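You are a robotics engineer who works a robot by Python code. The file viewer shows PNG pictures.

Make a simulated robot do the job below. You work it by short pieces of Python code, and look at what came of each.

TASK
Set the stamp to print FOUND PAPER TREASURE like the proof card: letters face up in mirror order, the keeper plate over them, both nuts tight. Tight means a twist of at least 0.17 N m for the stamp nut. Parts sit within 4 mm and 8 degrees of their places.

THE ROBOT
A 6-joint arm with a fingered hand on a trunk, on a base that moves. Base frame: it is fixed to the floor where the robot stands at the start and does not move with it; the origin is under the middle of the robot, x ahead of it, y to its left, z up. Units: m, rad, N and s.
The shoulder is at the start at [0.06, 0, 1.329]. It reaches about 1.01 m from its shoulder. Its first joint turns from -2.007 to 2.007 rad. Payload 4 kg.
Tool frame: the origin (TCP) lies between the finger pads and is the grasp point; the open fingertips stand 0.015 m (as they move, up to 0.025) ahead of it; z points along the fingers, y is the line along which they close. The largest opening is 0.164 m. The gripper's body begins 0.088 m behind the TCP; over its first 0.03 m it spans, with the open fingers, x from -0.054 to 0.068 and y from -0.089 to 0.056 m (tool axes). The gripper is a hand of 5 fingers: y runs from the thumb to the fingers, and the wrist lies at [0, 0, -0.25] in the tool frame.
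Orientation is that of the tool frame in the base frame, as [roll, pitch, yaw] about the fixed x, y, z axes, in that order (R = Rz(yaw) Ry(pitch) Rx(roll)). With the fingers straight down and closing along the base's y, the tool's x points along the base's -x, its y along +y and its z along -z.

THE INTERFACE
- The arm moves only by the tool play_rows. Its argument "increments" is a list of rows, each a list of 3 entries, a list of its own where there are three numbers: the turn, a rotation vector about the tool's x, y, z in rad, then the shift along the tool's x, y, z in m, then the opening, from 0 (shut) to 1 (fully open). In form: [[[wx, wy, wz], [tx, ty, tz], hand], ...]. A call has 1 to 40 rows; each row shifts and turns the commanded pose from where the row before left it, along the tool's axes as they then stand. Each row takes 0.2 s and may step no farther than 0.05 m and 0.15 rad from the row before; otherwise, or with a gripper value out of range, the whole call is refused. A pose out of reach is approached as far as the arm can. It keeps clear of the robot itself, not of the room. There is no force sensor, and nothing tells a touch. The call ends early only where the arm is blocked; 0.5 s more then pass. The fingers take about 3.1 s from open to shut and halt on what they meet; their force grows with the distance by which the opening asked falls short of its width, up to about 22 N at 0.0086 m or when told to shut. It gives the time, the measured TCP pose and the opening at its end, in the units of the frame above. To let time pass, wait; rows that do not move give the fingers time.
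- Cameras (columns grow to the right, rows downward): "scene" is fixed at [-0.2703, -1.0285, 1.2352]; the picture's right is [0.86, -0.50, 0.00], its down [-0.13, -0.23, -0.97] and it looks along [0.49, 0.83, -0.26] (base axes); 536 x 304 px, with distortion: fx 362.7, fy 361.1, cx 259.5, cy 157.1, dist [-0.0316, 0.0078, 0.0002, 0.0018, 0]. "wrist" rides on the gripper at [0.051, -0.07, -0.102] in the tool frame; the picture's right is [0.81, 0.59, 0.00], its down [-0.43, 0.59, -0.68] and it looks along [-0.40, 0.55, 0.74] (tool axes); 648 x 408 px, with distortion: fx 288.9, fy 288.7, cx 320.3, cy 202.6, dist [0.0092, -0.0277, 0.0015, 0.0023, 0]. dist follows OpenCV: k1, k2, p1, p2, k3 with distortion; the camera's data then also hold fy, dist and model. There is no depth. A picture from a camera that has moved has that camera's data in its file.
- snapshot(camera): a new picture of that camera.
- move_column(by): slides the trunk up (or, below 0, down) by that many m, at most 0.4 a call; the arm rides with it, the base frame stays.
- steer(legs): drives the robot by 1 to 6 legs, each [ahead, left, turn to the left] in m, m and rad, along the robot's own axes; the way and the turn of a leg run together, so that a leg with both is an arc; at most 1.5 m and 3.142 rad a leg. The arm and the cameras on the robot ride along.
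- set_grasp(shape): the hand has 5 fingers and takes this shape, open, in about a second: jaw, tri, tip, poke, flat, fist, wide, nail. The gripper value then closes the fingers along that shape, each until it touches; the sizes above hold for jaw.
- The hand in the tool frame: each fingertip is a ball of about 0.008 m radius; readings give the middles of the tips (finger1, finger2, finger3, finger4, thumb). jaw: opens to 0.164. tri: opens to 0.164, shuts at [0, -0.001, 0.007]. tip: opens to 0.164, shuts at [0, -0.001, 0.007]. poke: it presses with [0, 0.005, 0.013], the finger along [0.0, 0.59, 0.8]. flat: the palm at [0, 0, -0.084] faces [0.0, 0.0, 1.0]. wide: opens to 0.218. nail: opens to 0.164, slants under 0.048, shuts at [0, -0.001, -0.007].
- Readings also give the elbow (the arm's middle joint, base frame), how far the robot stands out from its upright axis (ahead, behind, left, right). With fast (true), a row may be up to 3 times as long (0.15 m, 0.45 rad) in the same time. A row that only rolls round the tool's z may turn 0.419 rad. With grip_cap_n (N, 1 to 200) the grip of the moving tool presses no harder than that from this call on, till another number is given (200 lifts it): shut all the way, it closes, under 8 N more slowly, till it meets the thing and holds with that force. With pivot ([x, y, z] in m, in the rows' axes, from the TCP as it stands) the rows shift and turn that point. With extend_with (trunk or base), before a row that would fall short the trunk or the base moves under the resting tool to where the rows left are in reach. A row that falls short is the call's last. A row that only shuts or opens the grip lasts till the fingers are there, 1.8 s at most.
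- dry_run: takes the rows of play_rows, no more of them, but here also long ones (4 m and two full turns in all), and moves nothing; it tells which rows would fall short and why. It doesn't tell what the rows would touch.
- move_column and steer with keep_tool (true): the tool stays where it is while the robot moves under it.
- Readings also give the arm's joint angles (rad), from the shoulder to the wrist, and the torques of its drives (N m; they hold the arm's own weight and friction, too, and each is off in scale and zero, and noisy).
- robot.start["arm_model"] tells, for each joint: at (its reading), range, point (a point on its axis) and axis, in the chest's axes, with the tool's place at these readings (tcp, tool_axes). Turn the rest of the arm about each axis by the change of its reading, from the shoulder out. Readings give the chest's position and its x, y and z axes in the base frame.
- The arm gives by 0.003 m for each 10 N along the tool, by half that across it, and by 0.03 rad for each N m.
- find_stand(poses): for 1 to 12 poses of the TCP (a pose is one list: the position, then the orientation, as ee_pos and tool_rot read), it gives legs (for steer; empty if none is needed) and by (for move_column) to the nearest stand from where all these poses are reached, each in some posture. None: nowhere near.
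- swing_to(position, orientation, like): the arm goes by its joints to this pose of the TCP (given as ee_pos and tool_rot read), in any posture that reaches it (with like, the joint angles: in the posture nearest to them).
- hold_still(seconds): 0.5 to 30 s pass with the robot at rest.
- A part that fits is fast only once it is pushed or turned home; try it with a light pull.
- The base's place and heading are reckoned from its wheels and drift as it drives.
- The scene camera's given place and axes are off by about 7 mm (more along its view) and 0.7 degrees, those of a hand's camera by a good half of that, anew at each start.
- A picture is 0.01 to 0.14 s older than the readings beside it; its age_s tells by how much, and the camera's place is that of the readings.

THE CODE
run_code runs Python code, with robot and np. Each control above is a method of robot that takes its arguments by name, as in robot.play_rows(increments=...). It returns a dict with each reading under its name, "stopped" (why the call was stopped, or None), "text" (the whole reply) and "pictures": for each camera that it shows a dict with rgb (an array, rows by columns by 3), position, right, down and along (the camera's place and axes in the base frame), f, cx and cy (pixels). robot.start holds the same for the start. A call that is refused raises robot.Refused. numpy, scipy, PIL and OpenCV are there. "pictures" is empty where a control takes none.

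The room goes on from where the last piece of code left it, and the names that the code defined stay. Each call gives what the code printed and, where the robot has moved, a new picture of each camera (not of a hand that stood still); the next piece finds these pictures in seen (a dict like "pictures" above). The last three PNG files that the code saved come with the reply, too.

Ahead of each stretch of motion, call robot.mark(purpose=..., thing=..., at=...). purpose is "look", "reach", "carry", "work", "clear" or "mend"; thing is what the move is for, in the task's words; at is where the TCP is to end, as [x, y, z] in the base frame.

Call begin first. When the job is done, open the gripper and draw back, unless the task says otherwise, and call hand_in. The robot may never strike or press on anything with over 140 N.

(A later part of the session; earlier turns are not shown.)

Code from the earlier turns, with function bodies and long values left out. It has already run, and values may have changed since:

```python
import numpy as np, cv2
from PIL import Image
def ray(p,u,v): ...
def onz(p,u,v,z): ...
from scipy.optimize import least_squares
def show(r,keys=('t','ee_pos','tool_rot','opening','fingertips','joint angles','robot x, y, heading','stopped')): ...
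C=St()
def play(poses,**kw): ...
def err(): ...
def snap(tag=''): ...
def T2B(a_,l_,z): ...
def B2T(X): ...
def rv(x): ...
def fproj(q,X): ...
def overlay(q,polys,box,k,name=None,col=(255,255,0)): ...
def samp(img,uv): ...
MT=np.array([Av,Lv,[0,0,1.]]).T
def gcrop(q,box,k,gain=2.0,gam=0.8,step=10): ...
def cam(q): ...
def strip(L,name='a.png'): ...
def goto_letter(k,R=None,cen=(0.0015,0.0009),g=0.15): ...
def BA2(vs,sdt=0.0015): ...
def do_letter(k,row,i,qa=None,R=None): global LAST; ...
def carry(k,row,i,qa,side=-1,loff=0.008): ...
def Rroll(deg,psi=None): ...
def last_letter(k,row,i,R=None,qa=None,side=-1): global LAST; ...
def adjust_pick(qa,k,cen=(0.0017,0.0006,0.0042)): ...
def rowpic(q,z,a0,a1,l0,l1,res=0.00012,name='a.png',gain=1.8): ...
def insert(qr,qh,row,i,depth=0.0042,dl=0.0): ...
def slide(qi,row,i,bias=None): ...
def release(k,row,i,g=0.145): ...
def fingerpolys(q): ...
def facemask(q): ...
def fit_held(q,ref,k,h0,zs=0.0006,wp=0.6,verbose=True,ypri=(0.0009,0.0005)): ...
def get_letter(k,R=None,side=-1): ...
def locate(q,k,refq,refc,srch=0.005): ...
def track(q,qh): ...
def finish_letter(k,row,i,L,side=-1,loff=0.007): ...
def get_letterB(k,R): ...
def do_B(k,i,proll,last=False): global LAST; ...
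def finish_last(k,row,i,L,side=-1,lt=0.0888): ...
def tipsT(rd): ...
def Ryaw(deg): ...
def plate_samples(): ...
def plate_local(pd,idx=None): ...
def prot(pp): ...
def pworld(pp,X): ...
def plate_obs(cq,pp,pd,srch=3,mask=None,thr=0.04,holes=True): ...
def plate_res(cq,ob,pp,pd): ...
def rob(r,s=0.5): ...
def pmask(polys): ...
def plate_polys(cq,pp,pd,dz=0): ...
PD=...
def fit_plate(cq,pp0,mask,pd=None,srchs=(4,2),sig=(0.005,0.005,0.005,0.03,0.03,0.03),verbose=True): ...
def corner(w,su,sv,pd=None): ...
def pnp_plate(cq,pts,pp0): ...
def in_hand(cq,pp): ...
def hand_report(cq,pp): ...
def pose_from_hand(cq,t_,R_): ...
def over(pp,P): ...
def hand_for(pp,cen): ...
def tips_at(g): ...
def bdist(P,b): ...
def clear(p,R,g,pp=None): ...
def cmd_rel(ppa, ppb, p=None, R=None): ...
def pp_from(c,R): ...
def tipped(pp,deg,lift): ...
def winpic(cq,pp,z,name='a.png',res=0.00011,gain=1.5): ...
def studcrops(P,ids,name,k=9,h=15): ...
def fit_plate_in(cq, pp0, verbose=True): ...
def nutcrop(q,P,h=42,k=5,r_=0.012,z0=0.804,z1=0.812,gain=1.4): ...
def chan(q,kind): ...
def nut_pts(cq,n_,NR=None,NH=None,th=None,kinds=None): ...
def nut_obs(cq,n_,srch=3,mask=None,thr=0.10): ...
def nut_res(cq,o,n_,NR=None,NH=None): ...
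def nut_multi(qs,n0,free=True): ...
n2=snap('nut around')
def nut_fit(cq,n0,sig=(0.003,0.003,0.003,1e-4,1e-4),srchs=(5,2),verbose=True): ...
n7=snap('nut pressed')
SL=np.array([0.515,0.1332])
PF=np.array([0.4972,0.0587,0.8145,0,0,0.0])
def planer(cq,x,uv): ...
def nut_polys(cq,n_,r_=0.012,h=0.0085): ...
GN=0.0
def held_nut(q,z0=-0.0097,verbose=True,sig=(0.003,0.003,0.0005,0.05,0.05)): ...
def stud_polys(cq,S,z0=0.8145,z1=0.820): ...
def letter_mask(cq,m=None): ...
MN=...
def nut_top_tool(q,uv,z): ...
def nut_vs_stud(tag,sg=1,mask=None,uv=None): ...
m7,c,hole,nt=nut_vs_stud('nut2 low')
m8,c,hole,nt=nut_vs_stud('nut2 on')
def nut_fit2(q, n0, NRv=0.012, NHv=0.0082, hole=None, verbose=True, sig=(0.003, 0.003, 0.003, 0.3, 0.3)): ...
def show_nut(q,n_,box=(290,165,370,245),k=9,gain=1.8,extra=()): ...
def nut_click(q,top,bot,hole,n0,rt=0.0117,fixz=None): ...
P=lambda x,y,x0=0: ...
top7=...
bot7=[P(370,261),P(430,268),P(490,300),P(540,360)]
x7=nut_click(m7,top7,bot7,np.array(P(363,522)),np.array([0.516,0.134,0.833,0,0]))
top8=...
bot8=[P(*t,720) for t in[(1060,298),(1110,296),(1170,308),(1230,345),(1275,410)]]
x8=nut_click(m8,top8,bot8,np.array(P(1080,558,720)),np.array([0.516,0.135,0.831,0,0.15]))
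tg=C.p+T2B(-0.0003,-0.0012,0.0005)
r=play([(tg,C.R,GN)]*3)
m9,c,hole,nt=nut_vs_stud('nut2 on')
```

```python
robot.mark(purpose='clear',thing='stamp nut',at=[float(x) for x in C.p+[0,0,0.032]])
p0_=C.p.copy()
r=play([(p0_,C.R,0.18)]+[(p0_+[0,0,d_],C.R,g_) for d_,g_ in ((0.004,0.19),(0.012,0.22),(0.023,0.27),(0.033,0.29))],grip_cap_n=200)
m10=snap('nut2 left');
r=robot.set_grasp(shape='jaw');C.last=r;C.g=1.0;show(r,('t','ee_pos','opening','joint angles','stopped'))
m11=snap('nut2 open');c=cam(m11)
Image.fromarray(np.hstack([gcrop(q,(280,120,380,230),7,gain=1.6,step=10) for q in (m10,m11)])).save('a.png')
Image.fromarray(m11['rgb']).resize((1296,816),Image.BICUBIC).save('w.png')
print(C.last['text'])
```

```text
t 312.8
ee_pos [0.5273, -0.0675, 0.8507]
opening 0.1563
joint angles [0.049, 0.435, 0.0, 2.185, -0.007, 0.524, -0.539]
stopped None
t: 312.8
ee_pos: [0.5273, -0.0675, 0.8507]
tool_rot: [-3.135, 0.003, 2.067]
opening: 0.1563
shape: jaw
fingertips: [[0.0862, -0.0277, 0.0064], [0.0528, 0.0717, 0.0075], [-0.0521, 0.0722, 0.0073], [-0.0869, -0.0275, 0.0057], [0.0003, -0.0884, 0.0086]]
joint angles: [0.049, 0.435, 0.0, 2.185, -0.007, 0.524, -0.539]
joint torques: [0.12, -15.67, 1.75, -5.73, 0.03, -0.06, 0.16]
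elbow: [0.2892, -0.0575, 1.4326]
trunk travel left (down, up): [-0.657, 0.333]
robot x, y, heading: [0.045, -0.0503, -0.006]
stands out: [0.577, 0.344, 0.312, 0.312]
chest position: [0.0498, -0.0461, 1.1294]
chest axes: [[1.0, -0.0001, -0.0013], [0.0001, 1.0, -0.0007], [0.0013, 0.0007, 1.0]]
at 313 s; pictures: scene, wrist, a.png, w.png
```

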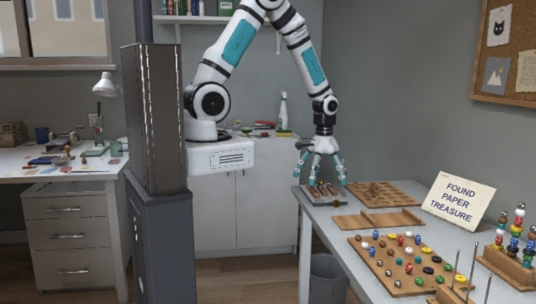

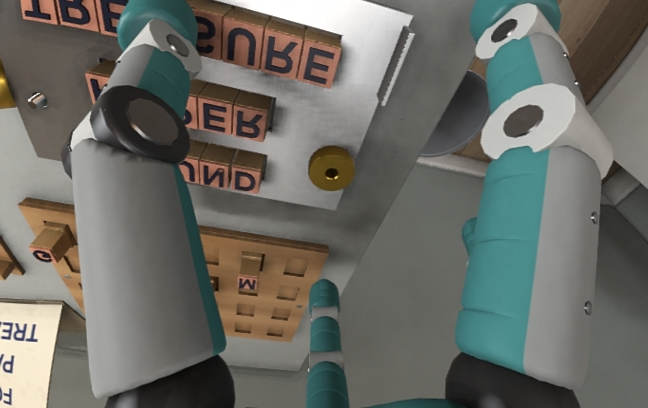

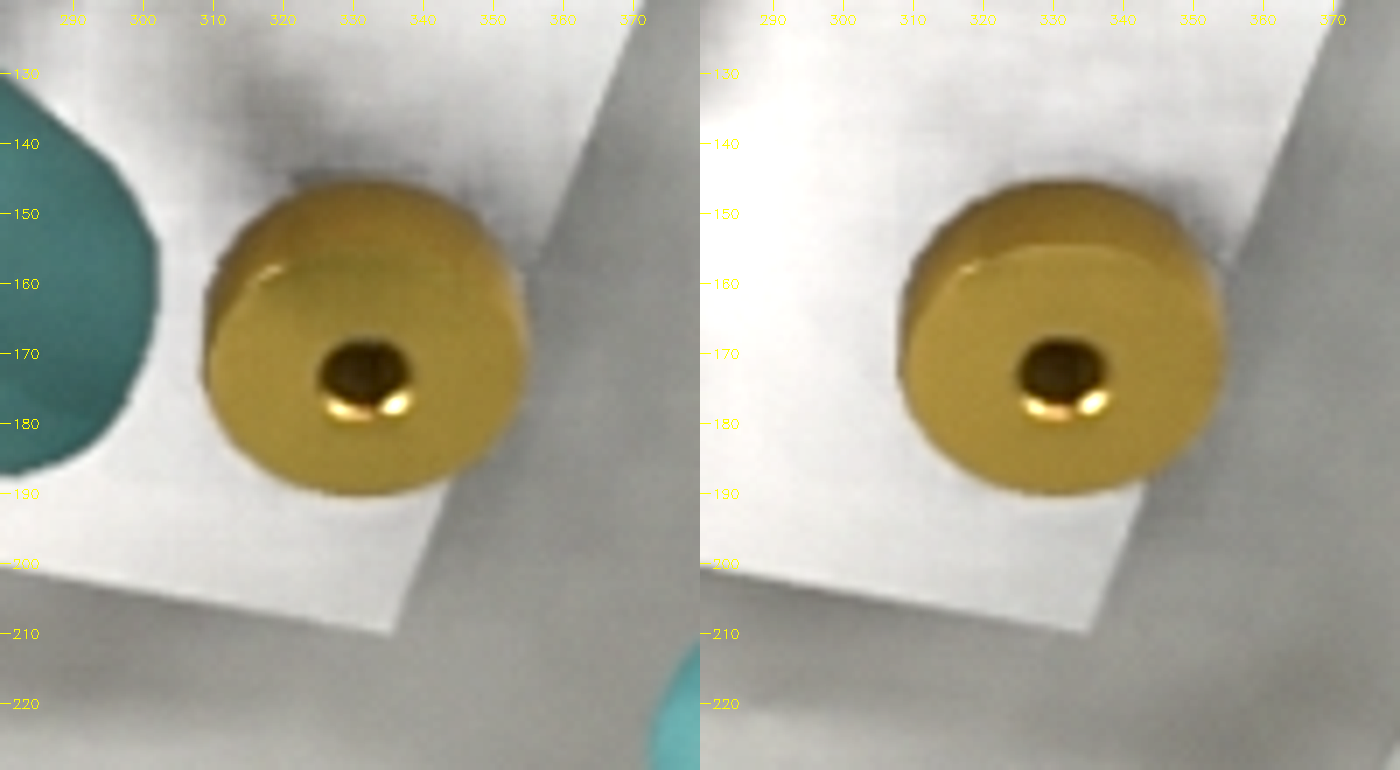

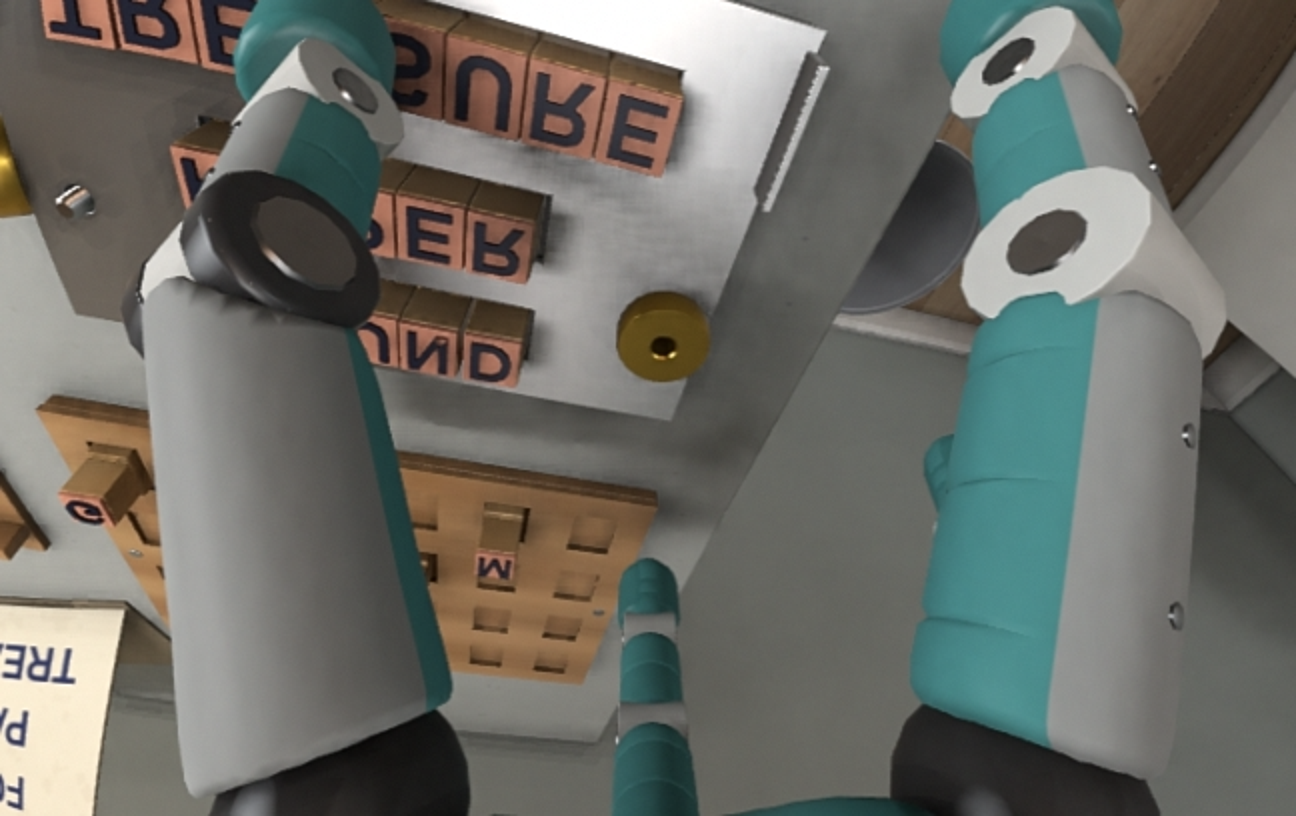

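```python
MJ=pmask([[(60,150),(110,0),(205,0),(200,160),(235,340),(240,408),(0,408),(0,380),(85,380)],[(465,0),(648,0),(648,408),(440,408),(455,215)],[(400,22),(420,22),(390,110),(372,105)]])
def nut_on_stud(q,sg,mask,z0=0.012,verbose=True):
    c=cam(q);m=letter_mask(c,mask);hw=pworld(PF,np.array([[0.0175,sg*0.0741,0.0]]))[0]
    t=np.linspace(0,2*np.pi,24);B_=np.array([hw+T2B(0.014*np.cos(x),0.014*np.sin(x),z) for x in t for z in(0,0.014)]);cv2.fillConvexPoly(m,cv2.convexHull(fproj(c,B_).round().astype(np.int32)),1)
    ppa,oa=fit_plate(c,PF,m,srchs=(6,3,2),sig=(0.003,0.003,0.002,0.004,0.004,0.006),verbose=verbose);q['ppa']=ppa
    h=B2T(pworld(ppa,np.array([[0.0175,sg*0.0741,0]]))[0])
    n_=nut_fit(c,np.r_[h[:2],h[2]+z0,0,0],sig=(0.0002,0.0002,0.004,1e-4,1e-4),verbose=verbose)
    tp=B2T(c['tp']);print('stud',h.round(4),'nut top over plate',round((n_[2]-h[2])*1000,2),'TCP-stud mm',((tp-h)*1000).round(1))
    return h,n_
NR,NH=0.0119,0.0085
h,nn=nut_on_stud(m11,1,MJ);h0,nn0=nut_on_stud(m10,1,MN)
Image.fromarray(np.hstack([show_nut(m11,nn,(295,135,370,205),9),show_nut(m10,nn0,(295,135,370,205),9)])).save('a.png')
print(B2T(C.p))
```

```text
plate [0.4975 0.0601 0.8149] tilt deg [-0.05 -0.3 ] yaw 0.39 n 149 med 0.14
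nut [0.5149 0.1346 0.8285] tilt [0. 0.] top in tool [ 2.2  1.7 22.3] n 66 med 0.39
stud [0.5145 0.1343 0.8149] nut top over plate 13.58 TCP-stud mm [ 1.1 -2.3 35.9]
plate [0.4977 0.0602 0.8148] tilt deg [-0.14 -0.18] yaw 0.41 n 133 med 0.17
nut [0.5151 0.1347 0.8285] tilt [0. 0.] top in tool [ 2.3  1.9 22.4] n 66 med 0.32
stud [0.5147 0.1344 0.8147] nut top over plate 13.79 TCP-stud mm [ 1.  -2.5 36.2]
[0.5175 0.1343 0.8502]
at 313 s; pictures: a.png
```

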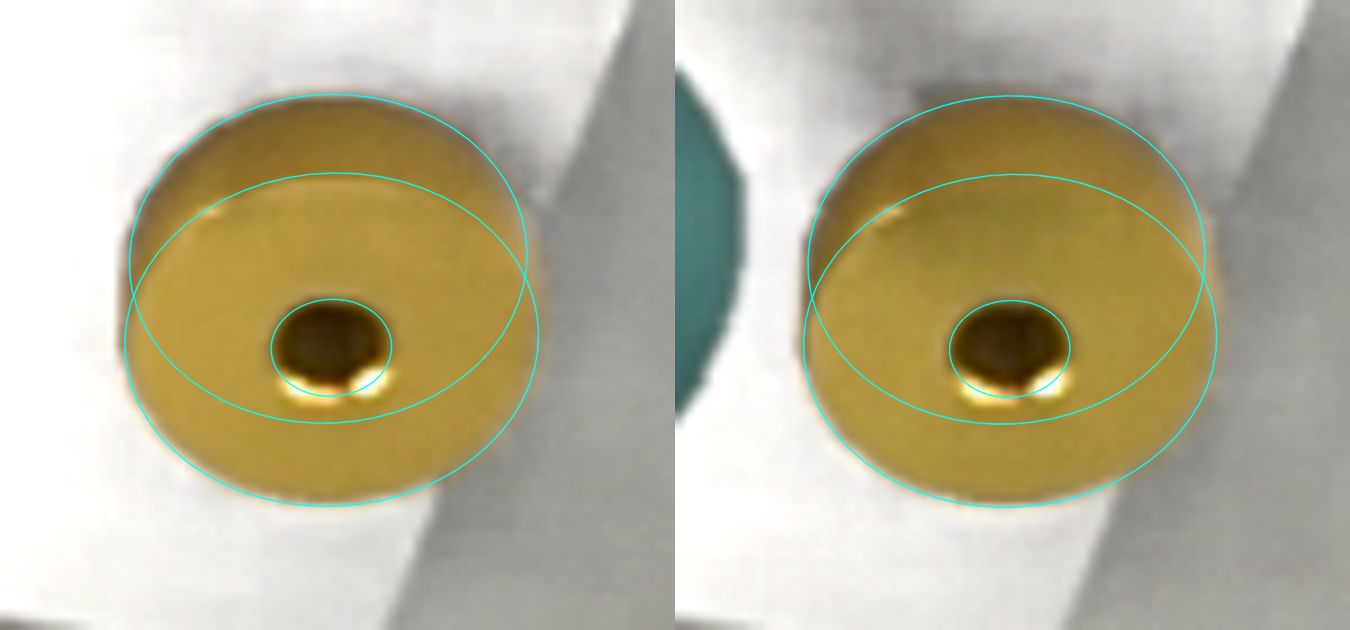

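```python
YAW=50.0
def roll_rows(y0,y1,g0,g1,p=None,n=None,step=0.40):
    p=C.p if p is None else p;d=np.radians(y1-y0)
    if n is None: n=int(np.ceil(abs(d)/step+1.0))
    w=np.ones(n)
    if n>3: w[0]=w[-1]=0.5
    u=np.cumsum(w)/w.sum()
    return [(p.copy(),Ryaw(y0+(y1-y0)*x),g0+(g1-g0)*(i+1)/n) for i,x in enumerate(u)]
robot.mark(purpose='reach',thing='stamp nut',at=[float(x) for x in T2B(*SL,0.8315)])
CL=T2B(0.5169,0.1364,0.0)
path=roll_rows(YAW,172,1.0,0.28,n=11)
p_=C.p
path+=[(np.r_[(p_[:2]+CL[:2])/2,0.846],Ryaw(179),0.22),(np.r_[CL[:2],0.841],Ryaw(185),0.21),(np.r_[CL[:2],0.8375],Ryaw(188),0.21)]
r=play(path);YAW=188.0;show(r,('t','ee_pos','opening','fingertips','joint angles','stopped'));print(err(),r['joint torques'])
t1=snap('turn L above');c=cam(t1)
overlay(t1,plate_polys(c,PF,PD)+nut_polys(c,np.r_[SL,0.8283,0,0]),(0,0,648,408),2,'b.png',col=(255,0,0));
Image.fromarray(gcrop(t1,(280,140,376,240),8,gain=1.6,step=5)).save('a.png')
```

```text
t 316.1
ee_pos [0.5268, -0.0663, 0.8374]
opening 0.0378
fingertips [[0.0212, -0.0075, 0.0033], [0.0136, 0.0168, 0.0033], [-0.0119, 0.0165, 0.0039], [-0.0208, -0.0067, 0.0044], [-0.0008, -0.023, 0.0047]]
joint angles [0.045, 0.466, 0.0, 2.185, 0.003, 0.492, -2.955]
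stopped None
('pos err mm', array([-3.9, -1.9, -0.1]), 'rot err mrad', array([1.1, 4.5, 2.9])) [-0.24, -15.78, 1.84, -5.74, 0.07, -0.23, 0.19]
at 316 s; pictures: scene, wrist, b.png, a.png
```

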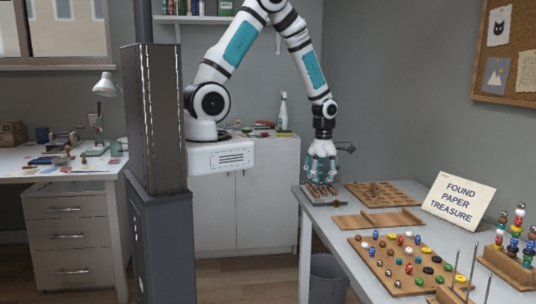

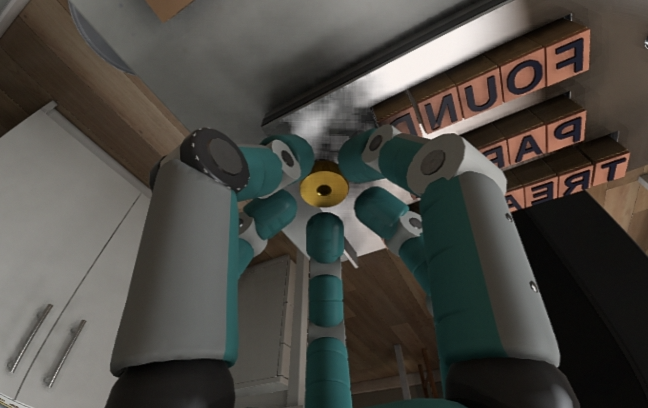

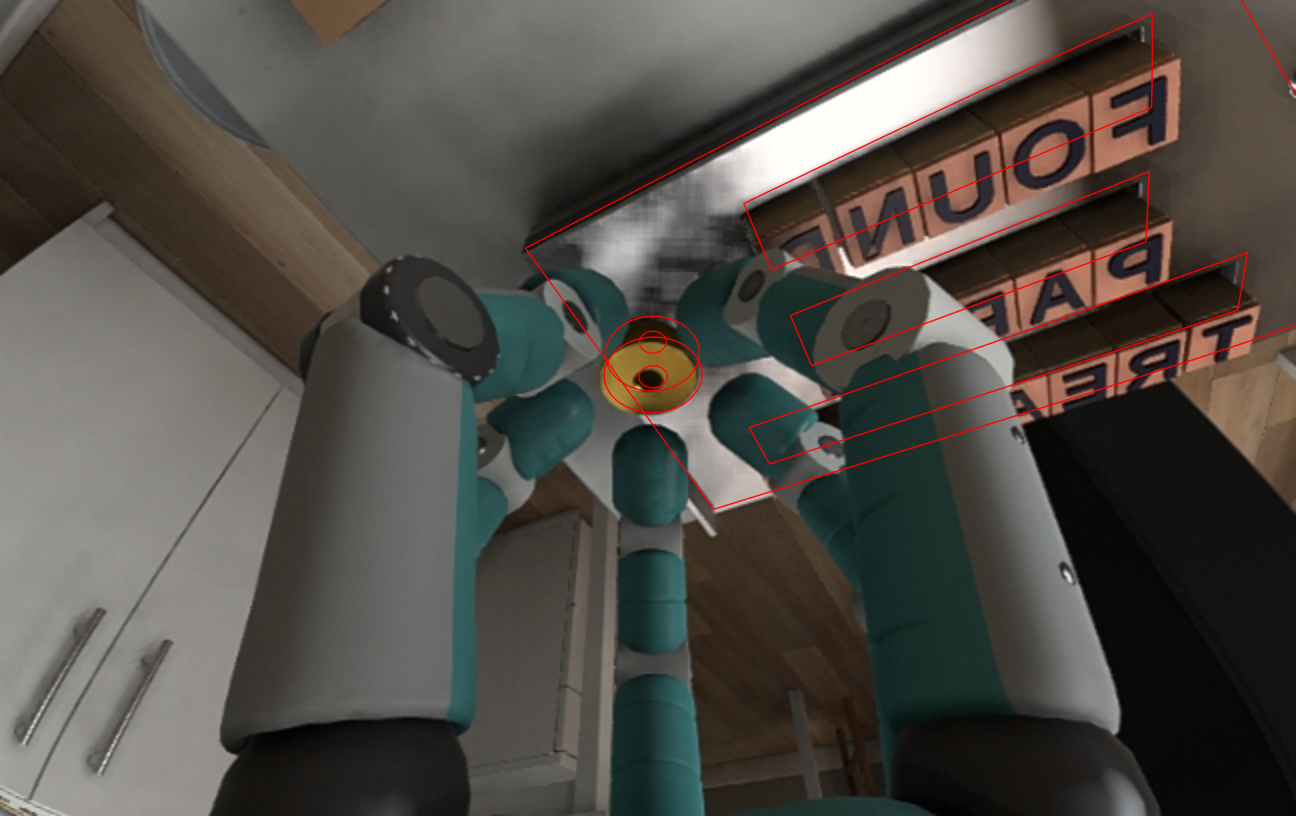

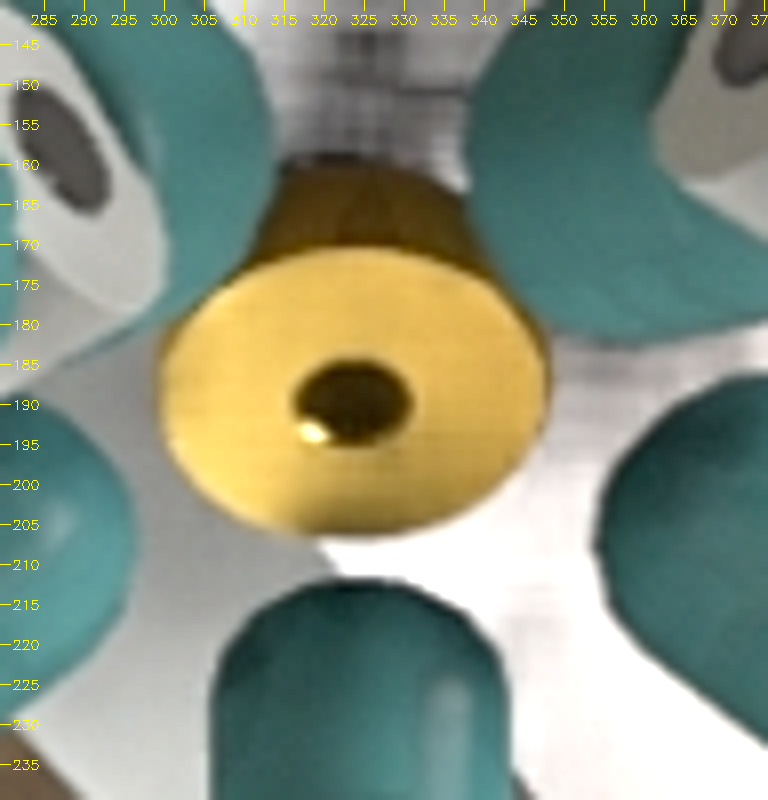

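```python
MJ2=pmask([[(145,170),(190,122),(300,128),(318,150),(335,150),(380,120),(470,130),(512,175),(565,380),(560,408),(105,408)]])
h,nn=nut_on_stud(t1,1,MJ2,z0=0.0135)
def hole_tool(q,uv,zw):
    c=cam(q);X=onz(c,*uv,zw);return c['tR'].T@(X-c['tp']),B2T(X)-B2T(c['tp'])
for dz in (0.012,0.013,0.014): print(dz,[(x*1000).round(1) for x in hole_tool(t1,(323.6,189.8),h[2]+dz)])
overlay(t1,plate_polys(c,t1['ppa'],PD)+nut_polys(c,nn),(220,0,648,280),3,'b.png',col=(255,0,0));
```

```text
plate [0.4959 0.0597 0.8151] tilt deg [ 0.11 -0.08] yaw 0.11 n 102 med 0.13
nut [0.5137 0.1349 0.8273] tilt [ 0. -0.] top in tool [-1.9  0.6 10.8] n 46 med 0.32
stud [0.5132 0.1338 0.8152] nut top over plate 12.04 TCP-stud mm [ 1.5 -0.7 22.9]
0.012 [array([-2.1,  0.6, 10.9]), array([ -1. ,   2. , -10.9])]
0.013 [array([-1.7, -0.1,  9.9]), array([-0.2,  1.6, -9.9])]
0.014 [array([-1.2, -0.8,  8.9]), array([ 0.6,  1.3, -8.9])]
at 316 s; pictures: b.png
```

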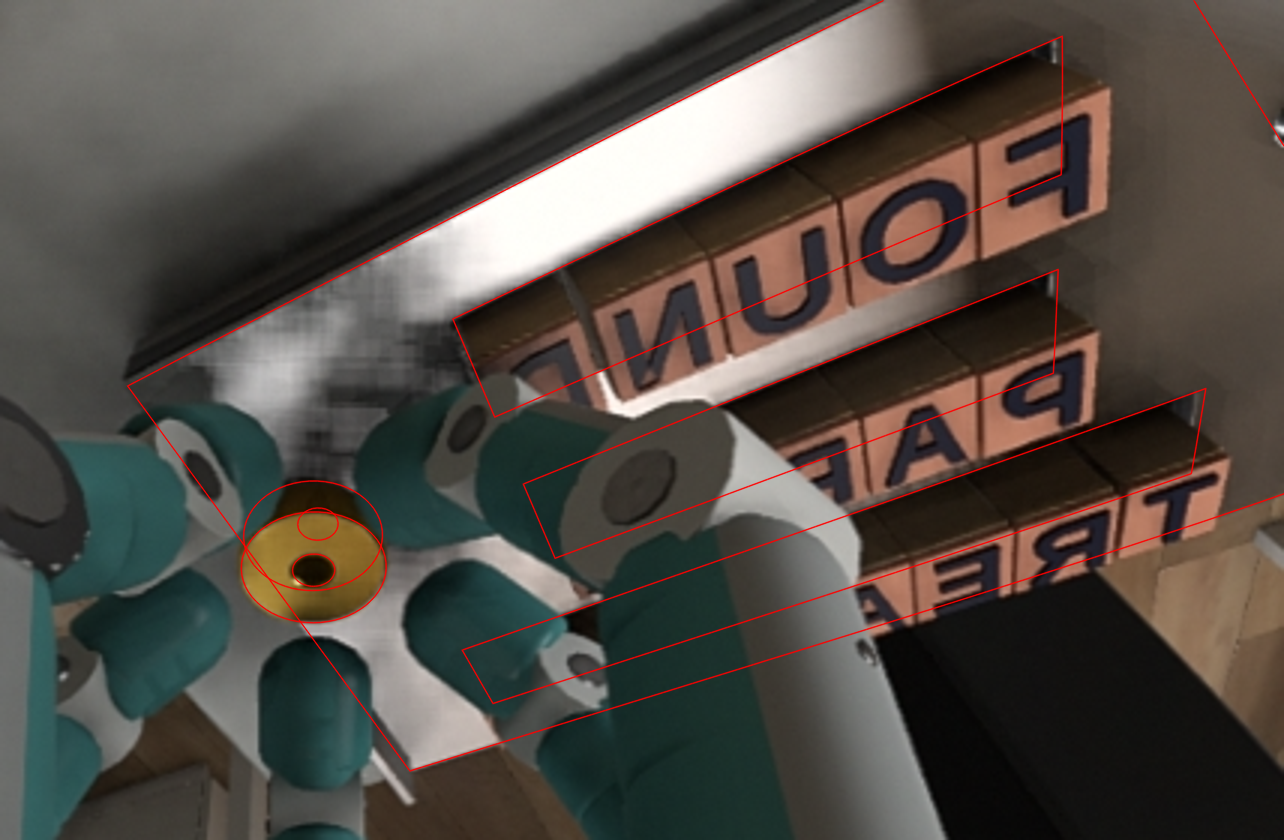

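```python
CL=C.p+T2B(-0.0003,0.0013,-0.006)
robot.mark(purpose='work',thing='stamp nut',at=[float(x) for x in CL])
r=play([(CL+[0,0,0.002],C.R,0.19),(CL,C.R,0.18)]);print(err(),r['joint torques'])
r=play([(CL,C.R,0.0)],grip_cap_n=8);show(r,('t','opening','fingertips'));print(err(),r['joint torques'])
t2=snap('turn L closed')
r=play(roll_rows(YAW,20,0,0,n=9));YAW=20.0;show(r,('t','opening','fingertips','joint angles'));print(err(),r['joint torques'])
t3=snap('turn L half')
Image.fromarray(np.hstack([gcrop(q,(285,140,370,240),8,gain=1.8,step=5) for q in (t2,t3)])).save('a.png')
```

```text
('pos err mm', array([-3.2, -1.7,  1.3]), 'rot err mrad', array([1.1, 4.5, 0.9])) [-0.4, -16.73, 1.83, -6.46, 0.13, -0.76, 0.17]
t 317.6
opening 0.0304
fingertips [[0.0178, -0.0061, 0.0041], [0.0111, 0.0138, 0.0045], [-0.0096, 0.0139, 0.0042], [-0.017, -0.0064, 0.0045], [-0.0001, -0.0179, 0.0044]]
('pos err mm', array([-3. , -1.6,  1.8]), 'rot err mrad', array([2.1, 4.2, 0.9])) [-0.17, -16.91, 1.75, -6.78, 0.05, -0.89, 0.17]
t 319.9
opening 0.0308
fingertips [[0.017, -0.005, 0.004], [0.0107, 0.0143, 0.0034], [-0.0102, 0.0137, 0.0044], [-0.017, -0.0064, 0.0045], [0.0001, -0.0193, 0.004]]
joint angles [0.042, 0.482, 0.0, 2.178, -0.003, 0.487, -0.007]
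('pos err mm', array([-2.9, -2.5,  1.1]), 'rot err mrad', array([-0.8,  7.6, -1.1])) [-0.48, -16.23, 1.82, -4.78, 0.15, 0.41, 0.2]
at 320 s; pictures: scene, wrist, a.png
```

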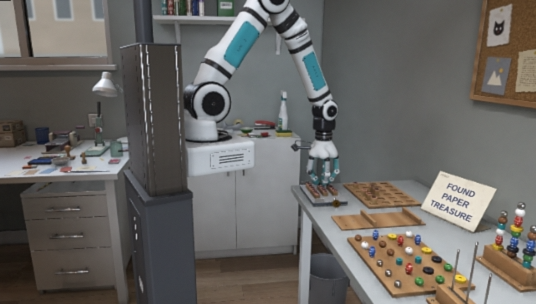

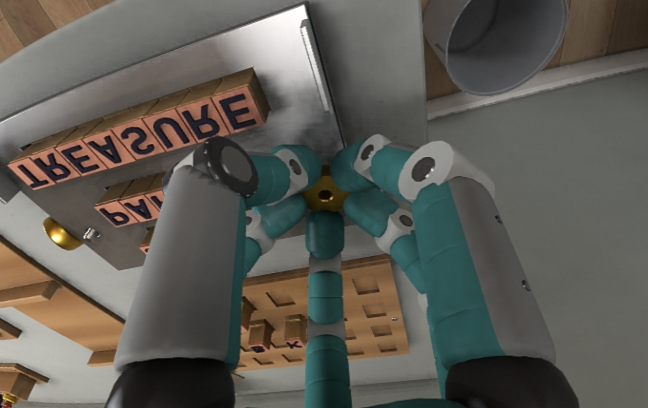

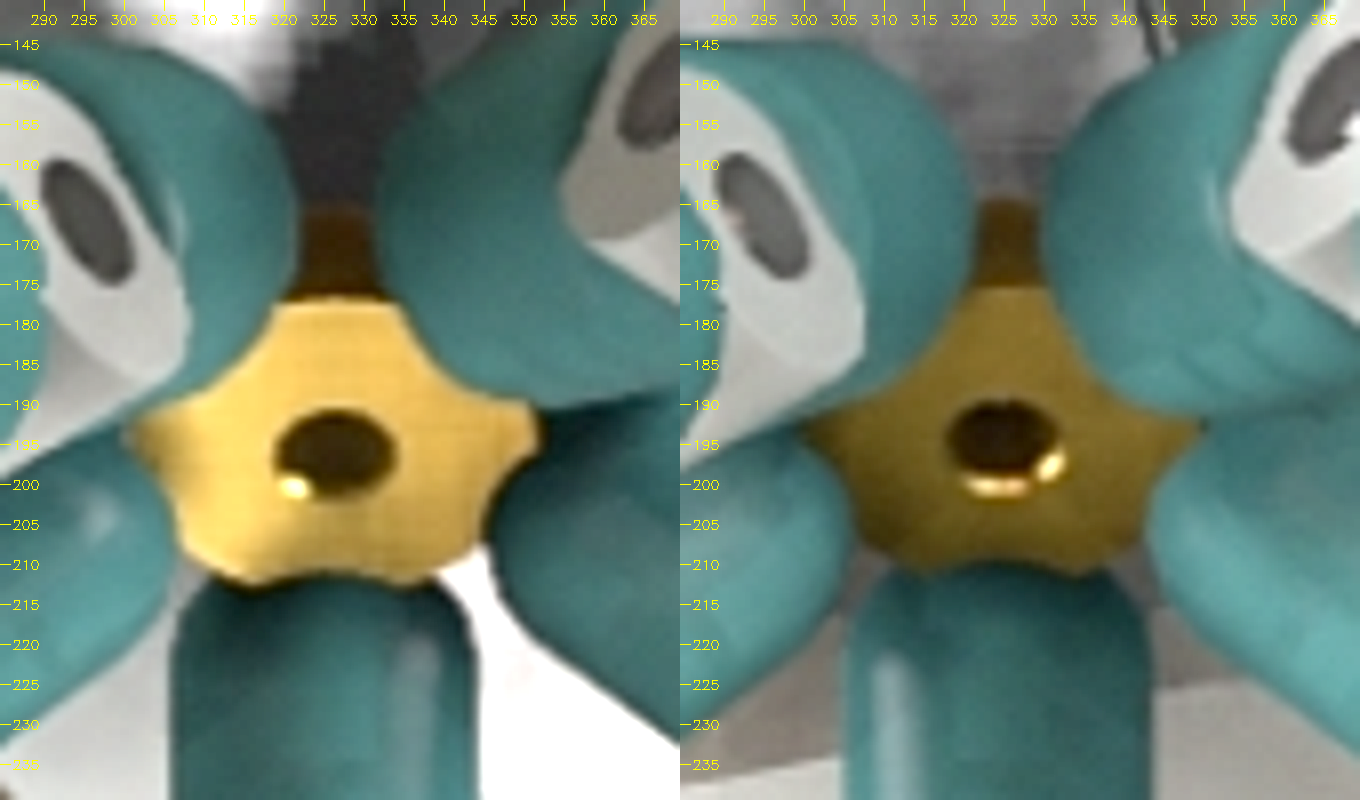

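```python
def hole_uv(q,guess=(326,195)):
    # centre of the nut's hole from its left, right and near (dark) edges
    im=cv2.GaussianBlur(q['rgb'].astype(np.float32)[...,0],(0,0),0.5);u0,v0=guess
    for it in range(2):
        P_=[]
        for th_ in np.radians(np.arange(-195,16,10)):
            d=np.array([np.cos(th_),np.sin(th_)]);ss=np.arange(1,11,0.1);P=np.array([u0,v0])+ss[:,None]*d*[1,0.8];v=samp(im,P);lo=v[:15].mean();hi=np.median(v[-15:])
            if hi>lo*1.25+3: P_.append(P[np.argmax(v>(lo+hi)/2)])
        P_=np.array(P_);asp=0.76 if v0>180 else 0.82
        so=least_squares(lambda x:np.hypot(P_[:,0]-x[0],(P_[:,1]-x[1])/asp)-x[2],[u0,v0,7.0],loss='soft_l1',f_scale=0.3);u0,v0=so.x[:2]
    return np.array([u0,v0]),so.x[2]
def nut_height(q,sg,mask,guess=(326,195),u_=0.0182,v_=0.0746,verbose=True):
    c=cam(q);m=letter_mask(c,mask)
    ppa,oa=fit_plate(c,PF,m,srchs=(6,3,2),sig=(0.003,0.003,0.002,0.004,0.004,0.006),verbose=False);q['ppa']=ppa
    h=pworld(ppa,np.array([[u_,sg*v_,0]]))[0];uv,rad=hole_uv(q,guess);o,d=ray(c,*uv)
    t=np.linalg.lstsq(d[:2,None],(h-o)[:2],rcond=None)[0][0];X=o+d*t
    tp=B2T(c['tp']-h);q['nh']=(X[2]-h[2],tp)
    if verbose: print(q['tag'],'hole',uv.round(1),round(rad,1),'n',len(oa['i']),'nut top over plate',round((X[2]-h[2])*1000,2),'miss',round(np.linalg.norm((X-h)[:2])*1000,1),'TCP-stud',(tp*1000).round(1),'tips over plate',(tp[2]*1000-1000*np.array(q['rd']['fingertips'])[:,2]).round(1))
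    return X[2]-h[2],tp
nut_height(m11,1,MJ,(331,173));nut_height(t1,1,MJ2,(324,190));nut_height(t2,1,MJ2,(326,196));nut_height(t3,1,MJ2,(325,194));
Image.fromarray(np.hstack([gcrop(q,(170,110,490,300),2,gain=1.5,step=50) for q in (n2,t1)])).save('a.png')
Image.fromarray(np.hstack([gcrop(q,(170,110,490,300),2,gain=1.5,step=50) for q in (n7,t3)])).save('b.png')
```

```text
nut2 open hole [331.2 172.9] 6.3 n 156 nut top over plate 12.91 miss 0.2 TCP-stud [ 0.4 -2.8 35.9] tips over plate [29.5 28.4 28.6 30.2 27.3]
turn L above hole [323.7 189.9] 7.2 n 102 nut top over plate 12.68 miss 0.7 TCP-stud [ 0.8 -1.2 22.9] tips over plate [19.6 19.6 19.  18.5 18.2]
turn L closed hole [326.4 196.4] 7.5 n 101 nut top over plate 12.97 miss 0.8 TCP-stud [ 0.5  0.4 17.2] tips over plate [13.1 12.7 13.  12.7 12.8]
turn L half hole [324.6 194.4] 6.6 n 178 nut top over plate 12.32 miss 0.4 TCP-stud [ 0.1  1.4 18. ] tips over plate [14.  14.6 13.6 13.5 14. ]
at 320 s; pictures: a.png, b.png
```

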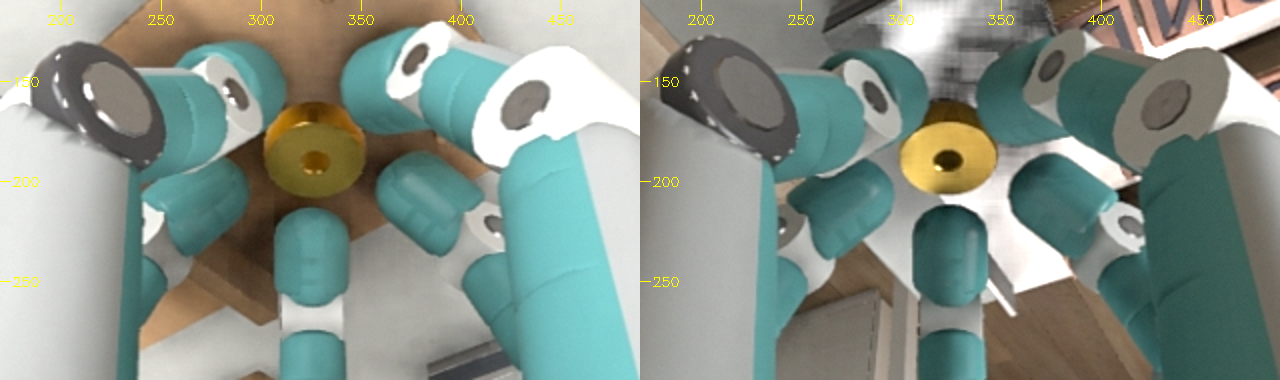

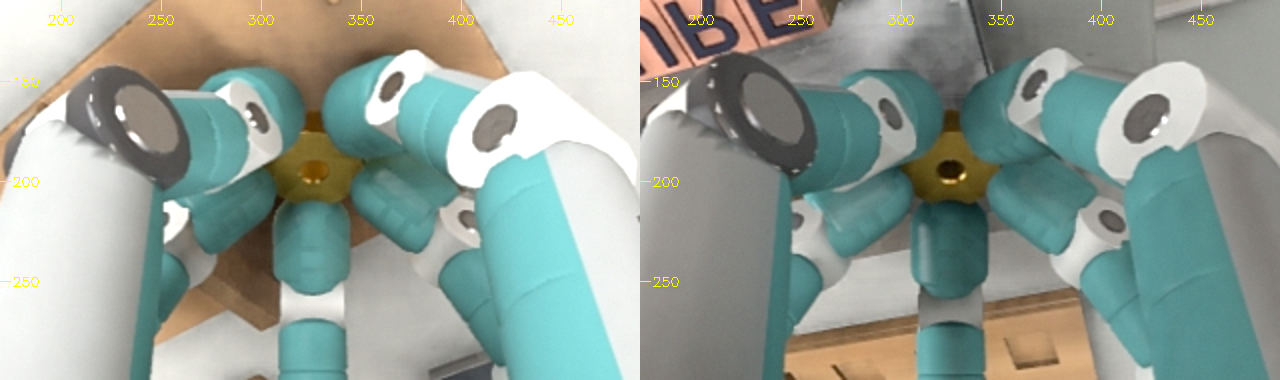

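```python
p1_=C.p+T2B(0,-0.0003,-0.0015);p2_=C.p+T2B(0,-0.0006,-0.003)
path=[(p1_,Ryaw(12),0.0),(p2_,Ryaw(3.6),0.0)]
w=np.array([0.7,1,1,1,1,1,1,0.5]);u=np.cumsum(w)/w.sum();path+=[(p2_.copy(),Ryaw(3.6+(-147-3.6)*x),0.0) for x in u]
r=play(path);YAW=-147.0;show(r,('t','opening','fingertips','joint angles','stopped'));print(err(),r['joint torques'])
t4=snap('turn L 1');nut_height(t4,1,MJ2,(325,196))
Image.fromarray(gcrop(t4,(285,140,370,240),8,gain=1.8,step=5)).save('a.png')
```

```text
t 322.3
opening 0.0311
fingertips [[0.0168, -0.0057, 0.0038], [0.0107, 0.0143, 0.0034], [-0.0109, 0.013, 0.0028], [-0.017, -0.0064, 0.0045], [0.0005, -0.0177, 0.0041]]
joint angles [0.044, 0.485, 0.0, 2.176, 0.0, 0.487, 2.899]
stopped None
('pos err mm', array([-4.2, -1.7,  2.6]), 'rot err mrad', array([-0.7,  8.6, -0.4])) [0.34, -14.1, 1.83, -5.34, -0.18, -0.54, 0.24]
turn L 1 hole [325.2 195.8] 7.0 n 108 nut top over plate 11.54 miss 0.3 TCP-stud [ 0.6 -1.  16.6] tips over plate [12.8 13.2 13.8 12.1 12.5]
at 322 s; pictures: scene, wrist, a.png
```

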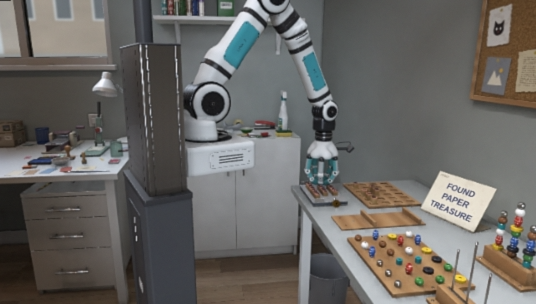

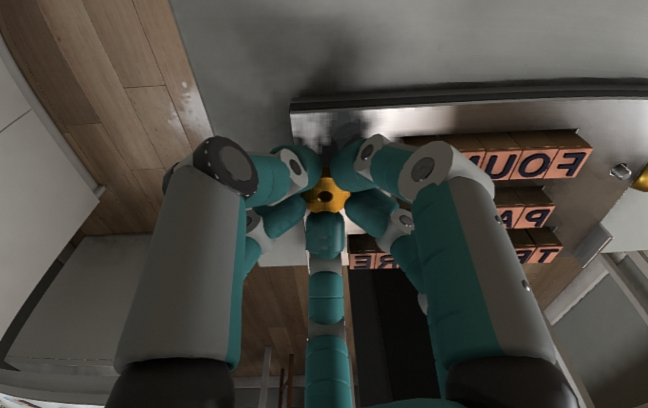

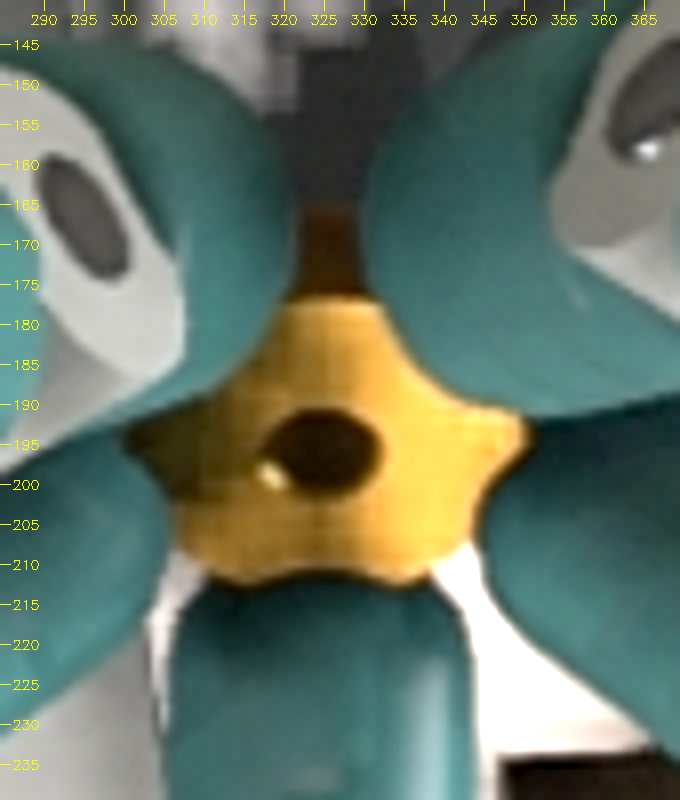

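```python
def wind_back(y_to,lift=0.008,g=0.20,down=0.0):
    global YAW
    p0_=C.p.copy();top=p0_+[0,0,lift]
    path=[(p0_+[0,0,0.0015],C.R,g),(p0_+[0,0,lift*0.6],C.R,g),(top,Ryaw(YAW+8),g)]
    y1=y_to-(8 if down else 0);path+=roll_rows(YAW+8,y1,g,g,p=top,step=0.412)
    if down: path+=[(top-[0,0,down*0.6],Ryaw(y_to),g),(top-[0,0,down],Ryaw(y_to),g)]
    r=play(path);YAW=y_to;return r
r=wind_back(188.0);show(r,('t','opening','fingertips','joint angles','stopped'));print(err(),r['joint torques'])
t5=snap('turn L back');nut_height(t5,1,MJ2,(325,189))
Image.fromarray(gcrop(t5,(280,140,376,240),8,gain=1.6,step=5)).save('a.png')
```

```text
t 326.4
opening 0.034
fingertips [[0.0233, -0.0072, 0.0067], [0.014, 0.0196, 0.0074], [-0.0138, 0.0189, 0.0071], [-0.0229, -0.0071, 0.0064], [-0.0005, -0.0253, 0.0055]]
joint angles [0.038, 0.469, 0.0, 2.182, -0.012, 0.49, -2.936]
stopped None
('pos err mm', array([-2.4, -1. ,  1.8]), 'rot err mrad', array([-7.4,  3.4,  5.9])) [0.2, -16.33, 1.85, -5.71, 0.02, -0.06, 0.15]
turn L back hole [326.9 190.3] 7.2 n 111 nut top over plate 12.03 miss 0.9 TCP-stud [ 1.6  0.5 21.9] tips over plate [15.2 14.5 14.8 15.5 16.4]
at 326 s; pictures: scene, wrist, a.png
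```

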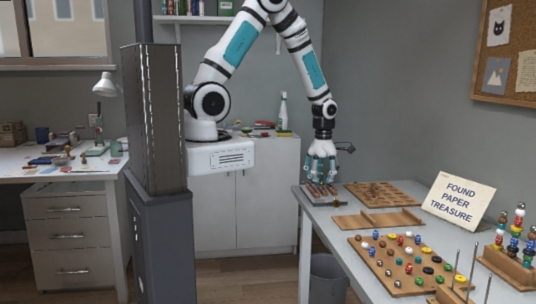

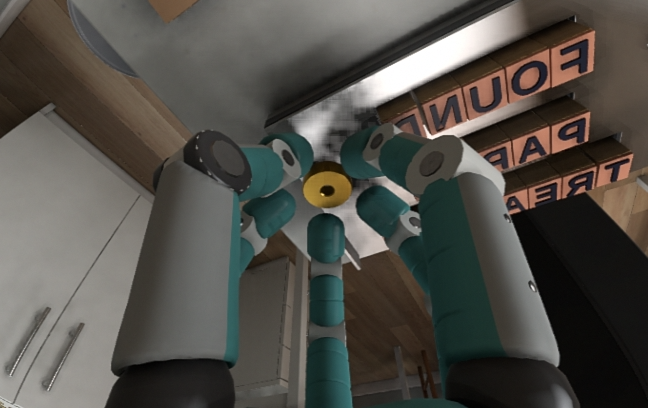

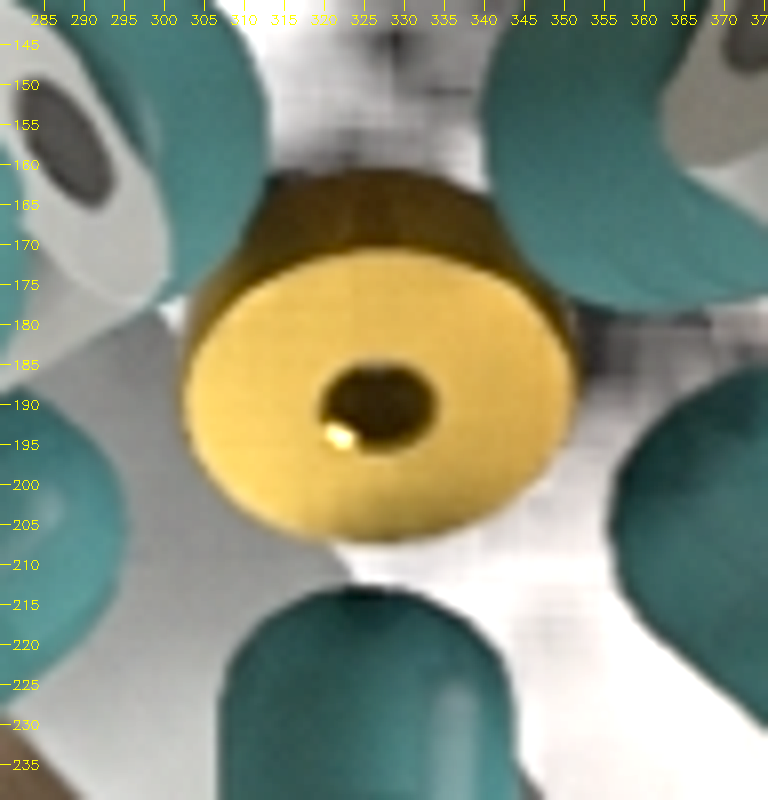

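```python
def stroke(q,sg,y_to,tgt=0.0158,cap=6,tag='turn',gain=0.7):
    global YAW
    tp=q['nh'][1];d=np.r_[-(tp[:2]-OFF0)*gain,tgt-tp[2]];tg=C.p+T2B(*d)
    robot.mark(purpose='work',thing='stamp nut',at=[float(x) for x in tg])
    play([(tg-[0,0,d[2]*0.35],C.R,0.195),(tg,C.R,0.185)])
    r=play([(tg,C.R,0.0)]+roll_rows(YAW,y_to,0,0,p=tg,step=0.412),grip_cap_n=cap);YAW=y_to
    print(r['t'],r['stopped'],r['opening'],r['joint angles'][6],err(),r['joint torques'])
    q2=snap(tag);nut_height(q2,sg,MJ2,(325,195));return q2
OFF0=np.array([0.0008,0.0])
t6=stroke(t5,1,-147.0,tag='turn L 2')
r=wind_back(188.0,lift=0.007);print(r['t'],err(),r['joint torques'])
t7=snap('turn L back');nut_height(t7,1,MJ2,(326,189))
Image.fromarray(np.hstack([gcrop(q,(285,140,370,240),8,gain=1.8,step=5) for q in (t6,t7)])).save('a.png')
```

```text
331.0 None 0.0284 2.899 ('pos err mm', array([-2.9, -1.5,  0.8]), 'rot err mrad', array([-3.5,  1.9,  3.6])) [0.59, -16.68, 1.77, -6.82, 0.01, -0.66, 0.17]
turn L 2 hole [324.2 196.7] 6.8 n 107 nut top over plate 10.6 miss 0.3 TCP-stud [ 1.1 -1.5 15.5] tips over plate [10.2 10.4 10.3 10.9 10.8]
335.1 ('pos err mm', array([-1.9, -1.2,  0.8]), 'rot err mrad', array([-2.1,  4.2,  6.9])) [-0.3, -15.63, 1.84, -5.76, 0.06, -0.13, 0.14]
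turn L back hole [323.9 187.9] 7.1 n 106 nut top over plate 11.19 miss 0.9 TCP-stud [ 1.  -0.8 23. ] tips over plate [15.8 16.1 16.9 17.3 16.8]
at 335 s; pictures: scene, wrist, a.png
```

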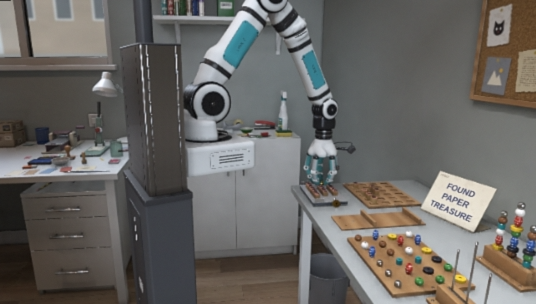

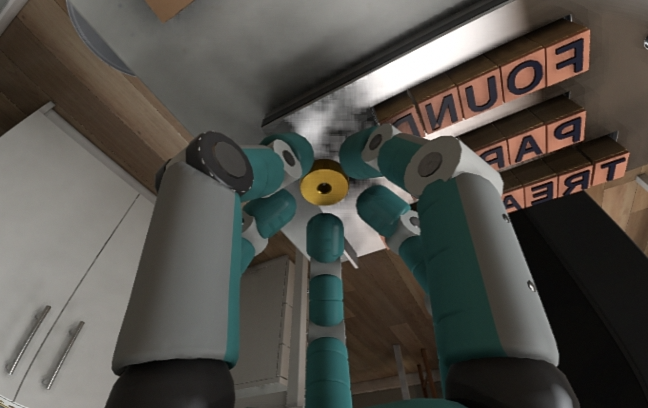

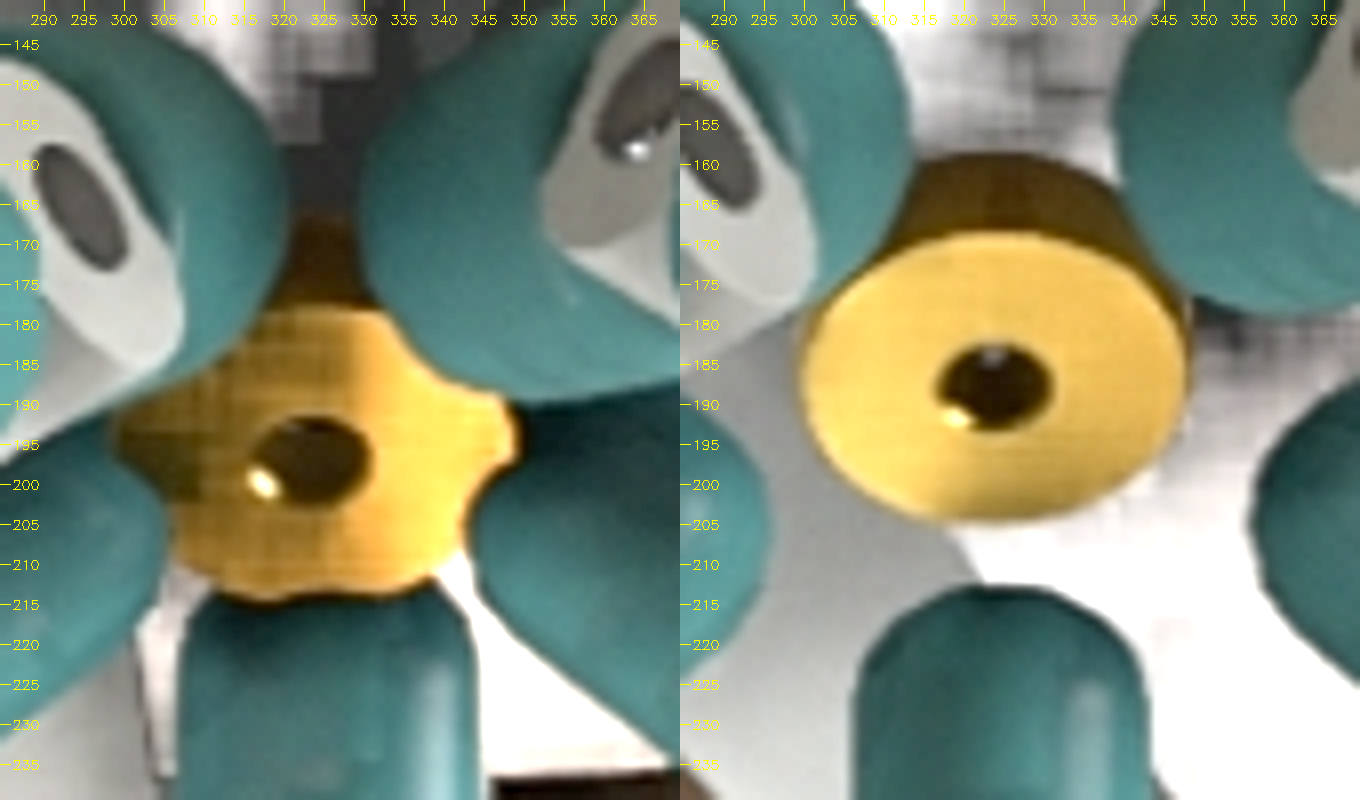

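```python
t8=stroke(t7,1,-147.0,tgt=0.0150,tag='turn L 3')
r=wind_back(188.0,lift=0.007);print(r['t'],err(),r['joint torques'])
t9=snap('turn L back');nut_height(t9,1,MJ2,(326,189))
Image.fromarray(np.hstack([gcrop(q,(285,140,370,240),8,gain=1.8,step=5) for q in (t8,t9)])).save('a.png')
```

```text
339.9 None 0.0215 2.894 ('pos err mm', array([-2. , -0.3,  1.6]), 'rot err mrad', array([1.6, 2. , 5.6])) [-0.04, -15.16, 1.85, -4.65, -0.02, -0.28, 0.27]
turn L 3 hole [327.8 193.9] 6.9 n 111 nut top over plate 11.38 miss 0.0 TCP-stud [-1.1  0.6 15.9] tips over plate [10.6  9.8  9.8  9.2 10.3]
344.0 ('pos err mm', array([-3. , -0.8,  1.9]), 'rot err mrad', array([-6. ,  5.1,  8.9])) [-0.3, -16.5, 1.81, -6.02, 0.03, -0.07, 0.2]
turn L back hole [326.8 185.7] 7.1 n 105 nut top over plate 11.94 miss 1.0 TCP-stud [-0.4  1.6 22.5] tips over plate [16.8 16.  15.9 15.5 16.4]
at 344 s; pictures: scene, wrist, a.png
```

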